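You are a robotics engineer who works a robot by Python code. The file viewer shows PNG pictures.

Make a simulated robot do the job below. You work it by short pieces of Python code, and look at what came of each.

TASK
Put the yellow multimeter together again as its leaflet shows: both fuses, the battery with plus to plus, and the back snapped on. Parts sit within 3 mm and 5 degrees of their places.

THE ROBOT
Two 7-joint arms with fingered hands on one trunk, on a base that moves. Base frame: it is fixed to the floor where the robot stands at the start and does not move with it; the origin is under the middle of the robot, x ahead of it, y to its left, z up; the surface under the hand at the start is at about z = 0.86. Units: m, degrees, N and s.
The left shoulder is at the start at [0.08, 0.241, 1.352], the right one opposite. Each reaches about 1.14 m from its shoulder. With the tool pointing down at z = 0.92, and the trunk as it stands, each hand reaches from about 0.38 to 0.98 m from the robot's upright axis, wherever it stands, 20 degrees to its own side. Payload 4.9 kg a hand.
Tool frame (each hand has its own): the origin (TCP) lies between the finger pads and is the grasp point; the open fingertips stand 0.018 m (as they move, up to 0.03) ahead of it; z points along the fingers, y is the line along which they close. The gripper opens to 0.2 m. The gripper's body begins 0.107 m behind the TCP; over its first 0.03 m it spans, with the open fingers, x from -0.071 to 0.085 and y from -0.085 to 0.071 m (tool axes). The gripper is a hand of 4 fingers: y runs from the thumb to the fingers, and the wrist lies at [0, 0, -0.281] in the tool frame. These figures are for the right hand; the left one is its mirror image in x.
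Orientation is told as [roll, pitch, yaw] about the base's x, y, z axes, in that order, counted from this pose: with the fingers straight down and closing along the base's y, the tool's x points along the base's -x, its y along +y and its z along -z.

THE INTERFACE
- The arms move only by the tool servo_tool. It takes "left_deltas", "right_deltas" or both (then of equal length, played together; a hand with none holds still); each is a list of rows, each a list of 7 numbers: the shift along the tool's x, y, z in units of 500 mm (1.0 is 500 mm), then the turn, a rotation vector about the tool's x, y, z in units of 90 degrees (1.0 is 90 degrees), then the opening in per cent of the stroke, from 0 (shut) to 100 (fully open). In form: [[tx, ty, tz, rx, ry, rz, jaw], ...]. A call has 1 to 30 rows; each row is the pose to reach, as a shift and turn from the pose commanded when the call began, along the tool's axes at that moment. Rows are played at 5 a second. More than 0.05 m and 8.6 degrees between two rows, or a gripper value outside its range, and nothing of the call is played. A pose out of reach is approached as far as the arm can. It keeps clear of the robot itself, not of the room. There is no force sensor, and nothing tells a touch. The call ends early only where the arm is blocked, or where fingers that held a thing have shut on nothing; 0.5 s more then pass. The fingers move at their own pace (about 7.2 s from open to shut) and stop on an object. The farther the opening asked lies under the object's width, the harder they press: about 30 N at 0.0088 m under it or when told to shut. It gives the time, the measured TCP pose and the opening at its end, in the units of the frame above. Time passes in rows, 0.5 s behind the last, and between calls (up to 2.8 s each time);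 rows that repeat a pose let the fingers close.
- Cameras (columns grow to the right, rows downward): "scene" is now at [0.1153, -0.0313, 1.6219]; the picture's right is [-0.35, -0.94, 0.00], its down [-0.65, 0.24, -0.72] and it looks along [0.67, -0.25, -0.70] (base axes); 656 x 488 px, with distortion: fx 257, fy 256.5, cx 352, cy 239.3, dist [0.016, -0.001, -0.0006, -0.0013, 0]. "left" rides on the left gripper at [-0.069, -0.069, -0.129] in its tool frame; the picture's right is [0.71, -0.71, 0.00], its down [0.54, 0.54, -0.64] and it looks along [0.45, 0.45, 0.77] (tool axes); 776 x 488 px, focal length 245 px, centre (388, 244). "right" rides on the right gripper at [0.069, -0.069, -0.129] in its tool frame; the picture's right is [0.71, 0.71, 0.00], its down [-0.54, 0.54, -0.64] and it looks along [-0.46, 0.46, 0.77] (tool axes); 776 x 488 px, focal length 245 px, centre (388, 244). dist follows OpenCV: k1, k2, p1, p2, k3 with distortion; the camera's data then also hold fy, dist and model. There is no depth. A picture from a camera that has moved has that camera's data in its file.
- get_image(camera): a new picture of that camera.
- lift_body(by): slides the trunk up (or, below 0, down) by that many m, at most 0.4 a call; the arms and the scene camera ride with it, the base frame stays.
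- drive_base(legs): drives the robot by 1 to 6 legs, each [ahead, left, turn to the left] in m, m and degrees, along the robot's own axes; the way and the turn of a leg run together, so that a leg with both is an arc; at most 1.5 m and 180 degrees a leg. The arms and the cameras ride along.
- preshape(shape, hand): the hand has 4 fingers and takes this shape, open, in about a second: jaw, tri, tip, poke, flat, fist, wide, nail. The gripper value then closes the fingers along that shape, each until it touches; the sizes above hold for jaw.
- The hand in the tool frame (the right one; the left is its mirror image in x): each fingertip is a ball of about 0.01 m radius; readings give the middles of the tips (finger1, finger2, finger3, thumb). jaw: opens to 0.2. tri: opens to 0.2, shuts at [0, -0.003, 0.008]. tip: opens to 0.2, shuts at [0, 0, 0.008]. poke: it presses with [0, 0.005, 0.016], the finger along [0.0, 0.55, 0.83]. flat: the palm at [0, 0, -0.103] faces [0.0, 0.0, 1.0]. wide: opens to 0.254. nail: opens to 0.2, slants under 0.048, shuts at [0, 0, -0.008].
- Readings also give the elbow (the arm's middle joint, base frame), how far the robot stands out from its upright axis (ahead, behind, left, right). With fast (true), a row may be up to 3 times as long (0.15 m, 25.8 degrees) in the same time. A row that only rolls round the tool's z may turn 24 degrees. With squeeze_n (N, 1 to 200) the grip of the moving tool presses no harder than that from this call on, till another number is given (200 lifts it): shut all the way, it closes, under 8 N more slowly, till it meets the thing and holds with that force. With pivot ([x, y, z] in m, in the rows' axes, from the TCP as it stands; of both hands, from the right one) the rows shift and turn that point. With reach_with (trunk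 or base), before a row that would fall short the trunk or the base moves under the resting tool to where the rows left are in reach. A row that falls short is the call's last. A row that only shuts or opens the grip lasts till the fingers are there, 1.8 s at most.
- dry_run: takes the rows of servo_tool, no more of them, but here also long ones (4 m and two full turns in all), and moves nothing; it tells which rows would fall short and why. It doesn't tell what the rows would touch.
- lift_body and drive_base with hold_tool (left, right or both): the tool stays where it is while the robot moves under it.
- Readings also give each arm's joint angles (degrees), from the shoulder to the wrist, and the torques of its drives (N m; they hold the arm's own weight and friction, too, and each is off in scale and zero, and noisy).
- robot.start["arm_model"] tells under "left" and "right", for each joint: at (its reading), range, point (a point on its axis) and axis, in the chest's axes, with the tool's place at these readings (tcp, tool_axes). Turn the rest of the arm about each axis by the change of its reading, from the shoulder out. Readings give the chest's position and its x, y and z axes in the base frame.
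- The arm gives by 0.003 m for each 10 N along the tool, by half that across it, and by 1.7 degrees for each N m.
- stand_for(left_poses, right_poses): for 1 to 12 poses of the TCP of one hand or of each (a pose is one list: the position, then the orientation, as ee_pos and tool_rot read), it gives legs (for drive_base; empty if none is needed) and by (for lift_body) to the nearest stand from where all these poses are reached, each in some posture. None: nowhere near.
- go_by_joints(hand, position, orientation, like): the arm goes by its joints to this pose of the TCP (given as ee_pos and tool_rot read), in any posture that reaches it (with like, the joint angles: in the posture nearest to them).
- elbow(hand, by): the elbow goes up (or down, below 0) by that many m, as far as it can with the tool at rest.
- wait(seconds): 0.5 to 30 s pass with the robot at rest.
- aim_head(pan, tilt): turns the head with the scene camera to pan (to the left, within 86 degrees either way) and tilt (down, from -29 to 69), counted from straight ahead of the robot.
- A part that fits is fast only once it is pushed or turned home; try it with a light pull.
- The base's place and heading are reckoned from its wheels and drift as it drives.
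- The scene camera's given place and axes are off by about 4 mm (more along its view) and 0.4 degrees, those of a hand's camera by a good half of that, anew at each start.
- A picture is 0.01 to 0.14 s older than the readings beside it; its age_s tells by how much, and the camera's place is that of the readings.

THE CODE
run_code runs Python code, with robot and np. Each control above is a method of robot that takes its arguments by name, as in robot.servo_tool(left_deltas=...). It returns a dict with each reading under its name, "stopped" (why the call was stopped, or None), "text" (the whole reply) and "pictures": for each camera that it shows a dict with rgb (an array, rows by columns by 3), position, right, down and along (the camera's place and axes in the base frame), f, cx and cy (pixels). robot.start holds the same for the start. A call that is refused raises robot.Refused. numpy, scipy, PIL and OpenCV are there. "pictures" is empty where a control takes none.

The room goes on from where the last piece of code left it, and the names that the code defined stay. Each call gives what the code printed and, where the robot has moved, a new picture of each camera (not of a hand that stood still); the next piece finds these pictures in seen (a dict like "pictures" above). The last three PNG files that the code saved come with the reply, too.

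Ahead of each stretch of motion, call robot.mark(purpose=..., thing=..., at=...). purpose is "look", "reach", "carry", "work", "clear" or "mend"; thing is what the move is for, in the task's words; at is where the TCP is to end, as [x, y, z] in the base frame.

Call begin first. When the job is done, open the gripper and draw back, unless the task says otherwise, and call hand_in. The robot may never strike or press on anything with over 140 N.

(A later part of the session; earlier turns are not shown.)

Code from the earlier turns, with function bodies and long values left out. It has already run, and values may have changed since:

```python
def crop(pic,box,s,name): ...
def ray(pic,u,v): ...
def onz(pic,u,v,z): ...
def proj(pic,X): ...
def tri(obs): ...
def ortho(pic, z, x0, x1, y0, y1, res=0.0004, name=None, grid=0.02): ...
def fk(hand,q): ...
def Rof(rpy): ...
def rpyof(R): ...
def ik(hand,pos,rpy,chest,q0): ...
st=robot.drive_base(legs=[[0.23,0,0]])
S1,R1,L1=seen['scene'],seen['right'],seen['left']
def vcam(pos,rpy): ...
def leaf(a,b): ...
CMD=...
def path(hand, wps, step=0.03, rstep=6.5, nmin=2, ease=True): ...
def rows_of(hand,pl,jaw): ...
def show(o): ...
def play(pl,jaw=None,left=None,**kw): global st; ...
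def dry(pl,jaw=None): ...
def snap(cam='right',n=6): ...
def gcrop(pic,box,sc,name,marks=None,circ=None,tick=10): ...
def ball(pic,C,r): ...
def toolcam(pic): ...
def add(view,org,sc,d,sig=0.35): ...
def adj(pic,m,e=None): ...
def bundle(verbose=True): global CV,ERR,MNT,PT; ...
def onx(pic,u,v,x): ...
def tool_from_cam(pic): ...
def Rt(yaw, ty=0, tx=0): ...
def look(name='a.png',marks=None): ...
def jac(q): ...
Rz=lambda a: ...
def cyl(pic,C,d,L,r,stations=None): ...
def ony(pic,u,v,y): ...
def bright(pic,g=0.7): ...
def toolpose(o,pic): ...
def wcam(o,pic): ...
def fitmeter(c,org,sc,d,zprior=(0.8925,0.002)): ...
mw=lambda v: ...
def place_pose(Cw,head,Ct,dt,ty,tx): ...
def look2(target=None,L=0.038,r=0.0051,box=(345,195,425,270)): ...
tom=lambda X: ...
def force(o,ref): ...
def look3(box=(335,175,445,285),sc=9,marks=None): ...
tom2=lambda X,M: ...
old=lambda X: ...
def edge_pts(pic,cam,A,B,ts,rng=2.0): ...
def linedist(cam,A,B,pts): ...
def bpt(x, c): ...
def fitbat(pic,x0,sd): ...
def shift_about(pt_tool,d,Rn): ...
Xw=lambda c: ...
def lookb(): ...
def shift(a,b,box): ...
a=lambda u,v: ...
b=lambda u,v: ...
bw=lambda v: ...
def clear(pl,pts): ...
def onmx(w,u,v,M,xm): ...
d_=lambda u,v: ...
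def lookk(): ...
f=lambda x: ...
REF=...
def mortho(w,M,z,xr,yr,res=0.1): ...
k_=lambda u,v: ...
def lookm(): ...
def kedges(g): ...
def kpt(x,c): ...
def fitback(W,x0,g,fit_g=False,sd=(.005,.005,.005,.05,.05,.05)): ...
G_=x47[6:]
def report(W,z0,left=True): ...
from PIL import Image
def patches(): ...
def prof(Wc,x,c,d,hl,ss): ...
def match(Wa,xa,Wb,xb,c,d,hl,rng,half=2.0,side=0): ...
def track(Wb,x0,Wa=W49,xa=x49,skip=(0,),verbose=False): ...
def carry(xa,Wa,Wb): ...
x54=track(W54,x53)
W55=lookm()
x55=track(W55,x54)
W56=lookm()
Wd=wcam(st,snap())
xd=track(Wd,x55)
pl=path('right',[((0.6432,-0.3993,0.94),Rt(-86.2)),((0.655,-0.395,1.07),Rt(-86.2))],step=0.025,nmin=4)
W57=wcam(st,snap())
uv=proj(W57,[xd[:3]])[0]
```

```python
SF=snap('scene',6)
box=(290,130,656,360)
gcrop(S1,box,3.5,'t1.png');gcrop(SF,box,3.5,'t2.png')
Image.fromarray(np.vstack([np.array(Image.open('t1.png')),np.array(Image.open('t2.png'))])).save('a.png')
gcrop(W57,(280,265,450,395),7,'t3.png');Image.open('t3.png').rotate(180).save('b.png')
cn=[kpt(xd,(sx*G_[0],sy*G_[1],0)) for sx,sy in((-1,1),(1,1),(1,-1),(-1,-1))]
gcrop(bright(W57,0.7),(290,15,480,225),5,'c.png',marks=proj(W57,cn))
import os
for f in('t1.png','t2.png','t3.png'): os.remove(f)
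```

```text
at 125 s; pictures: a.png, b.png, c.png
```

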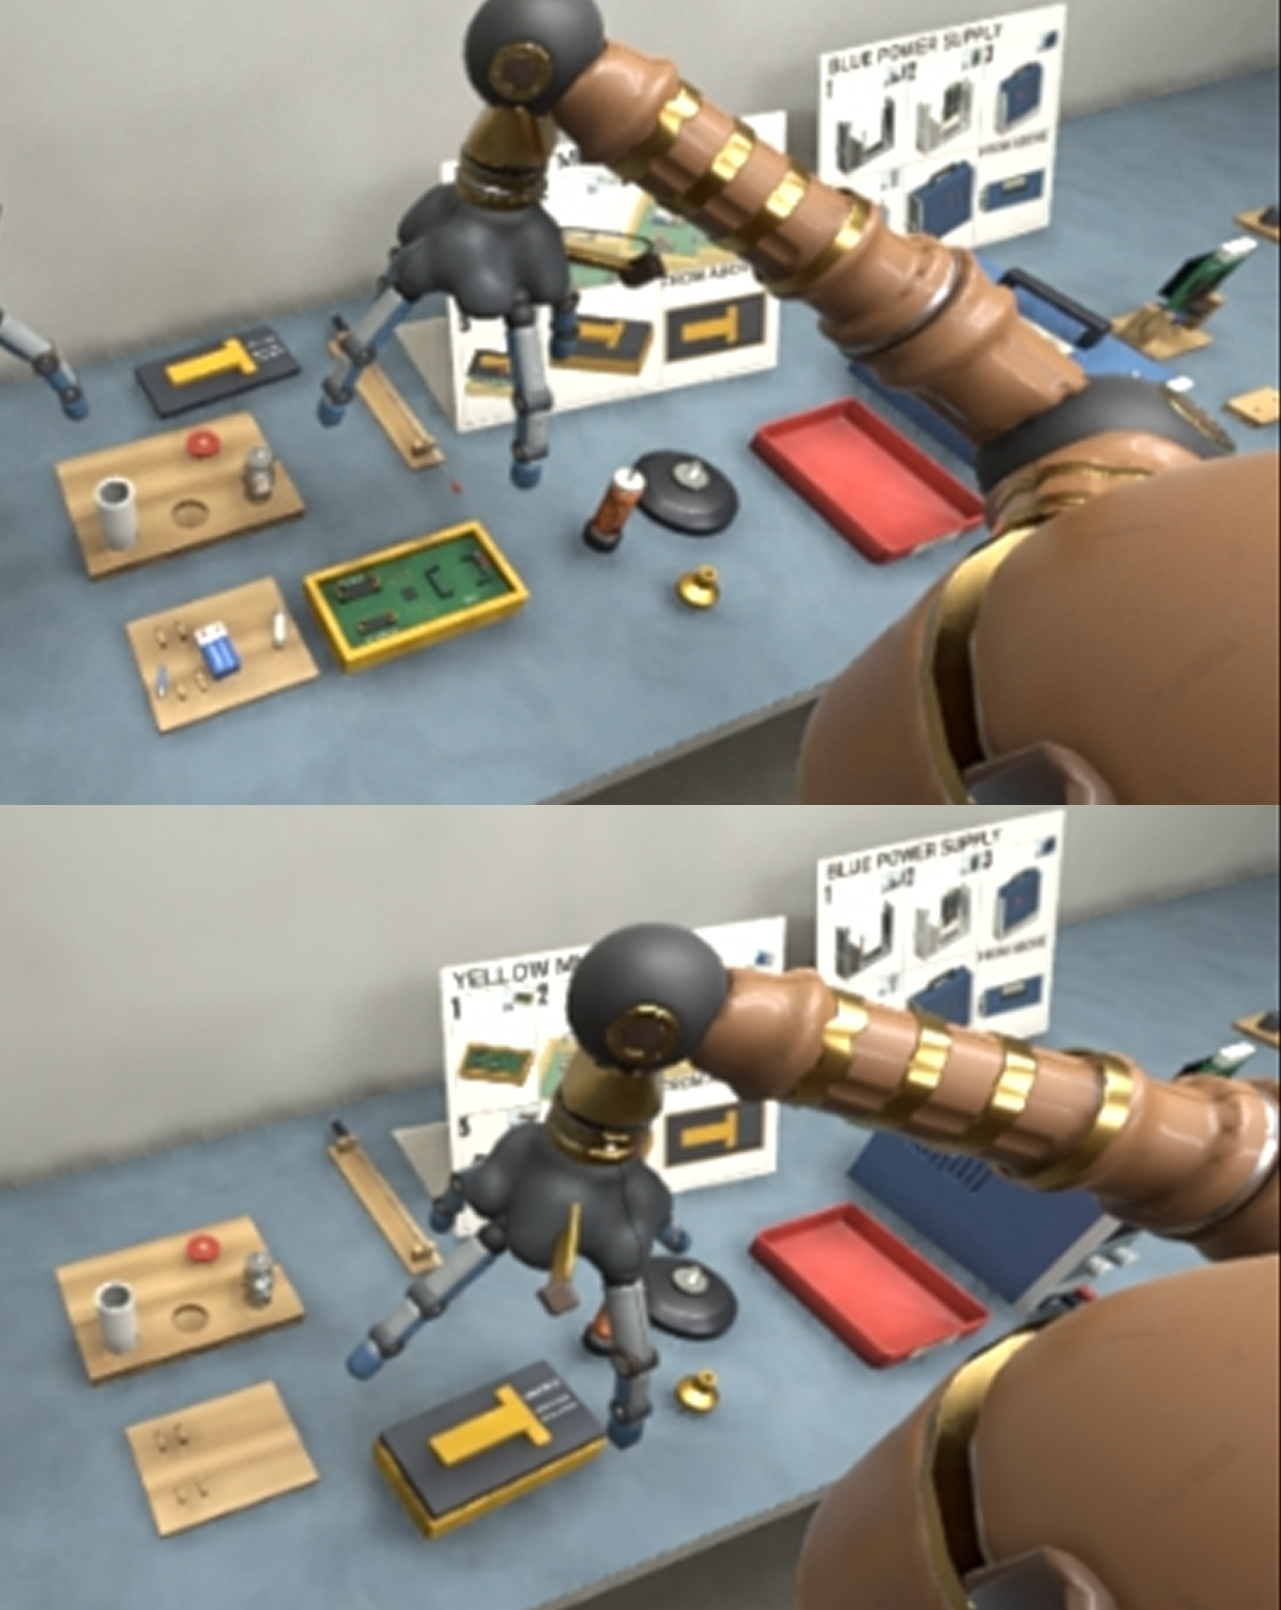

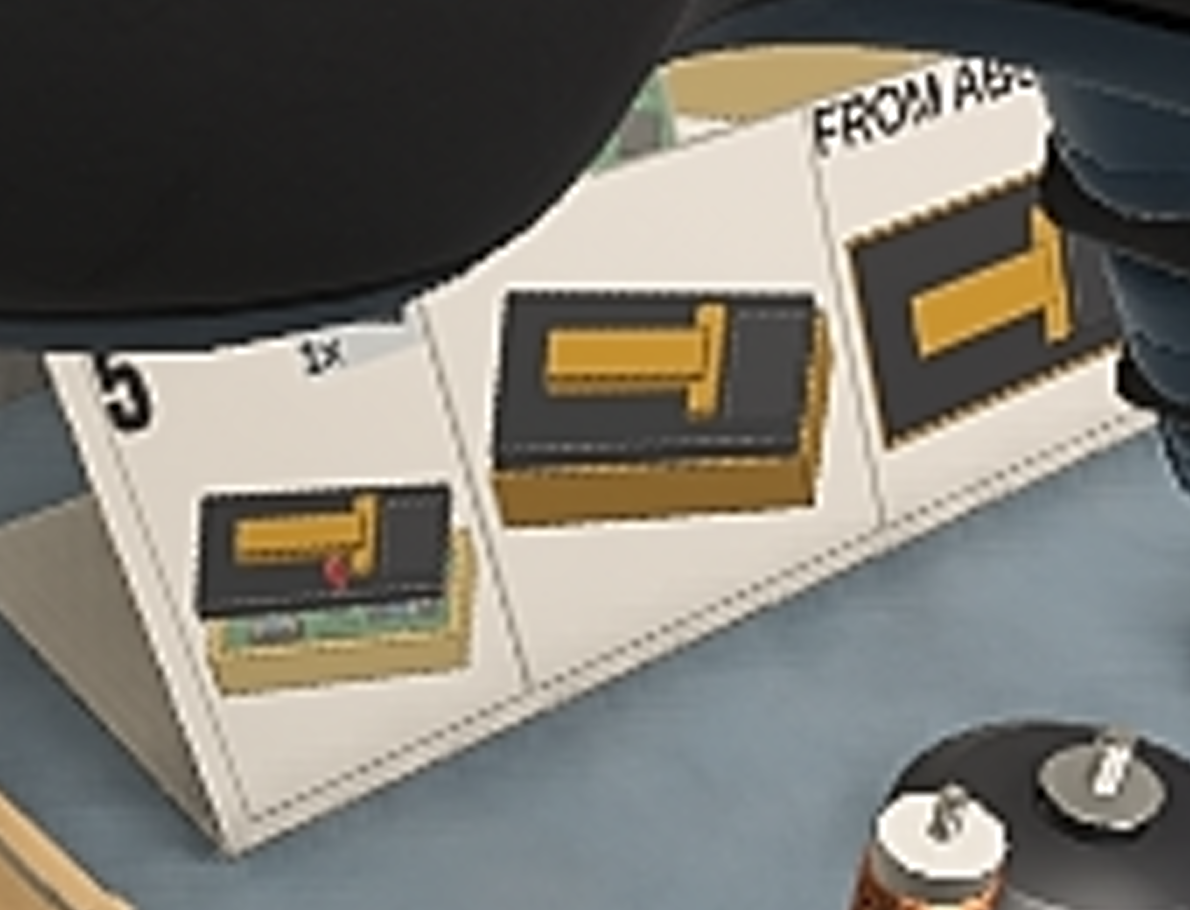

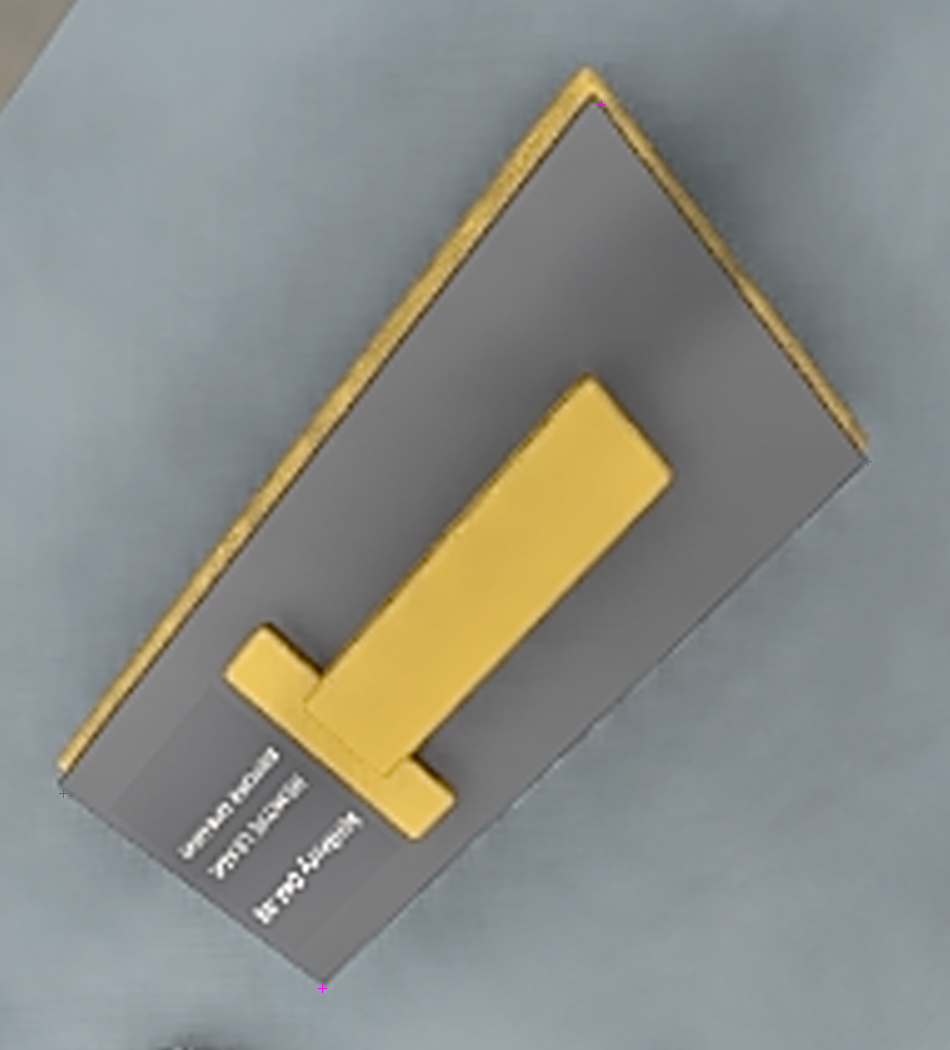

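Request:
hand_in()

```text
Handed in.
```

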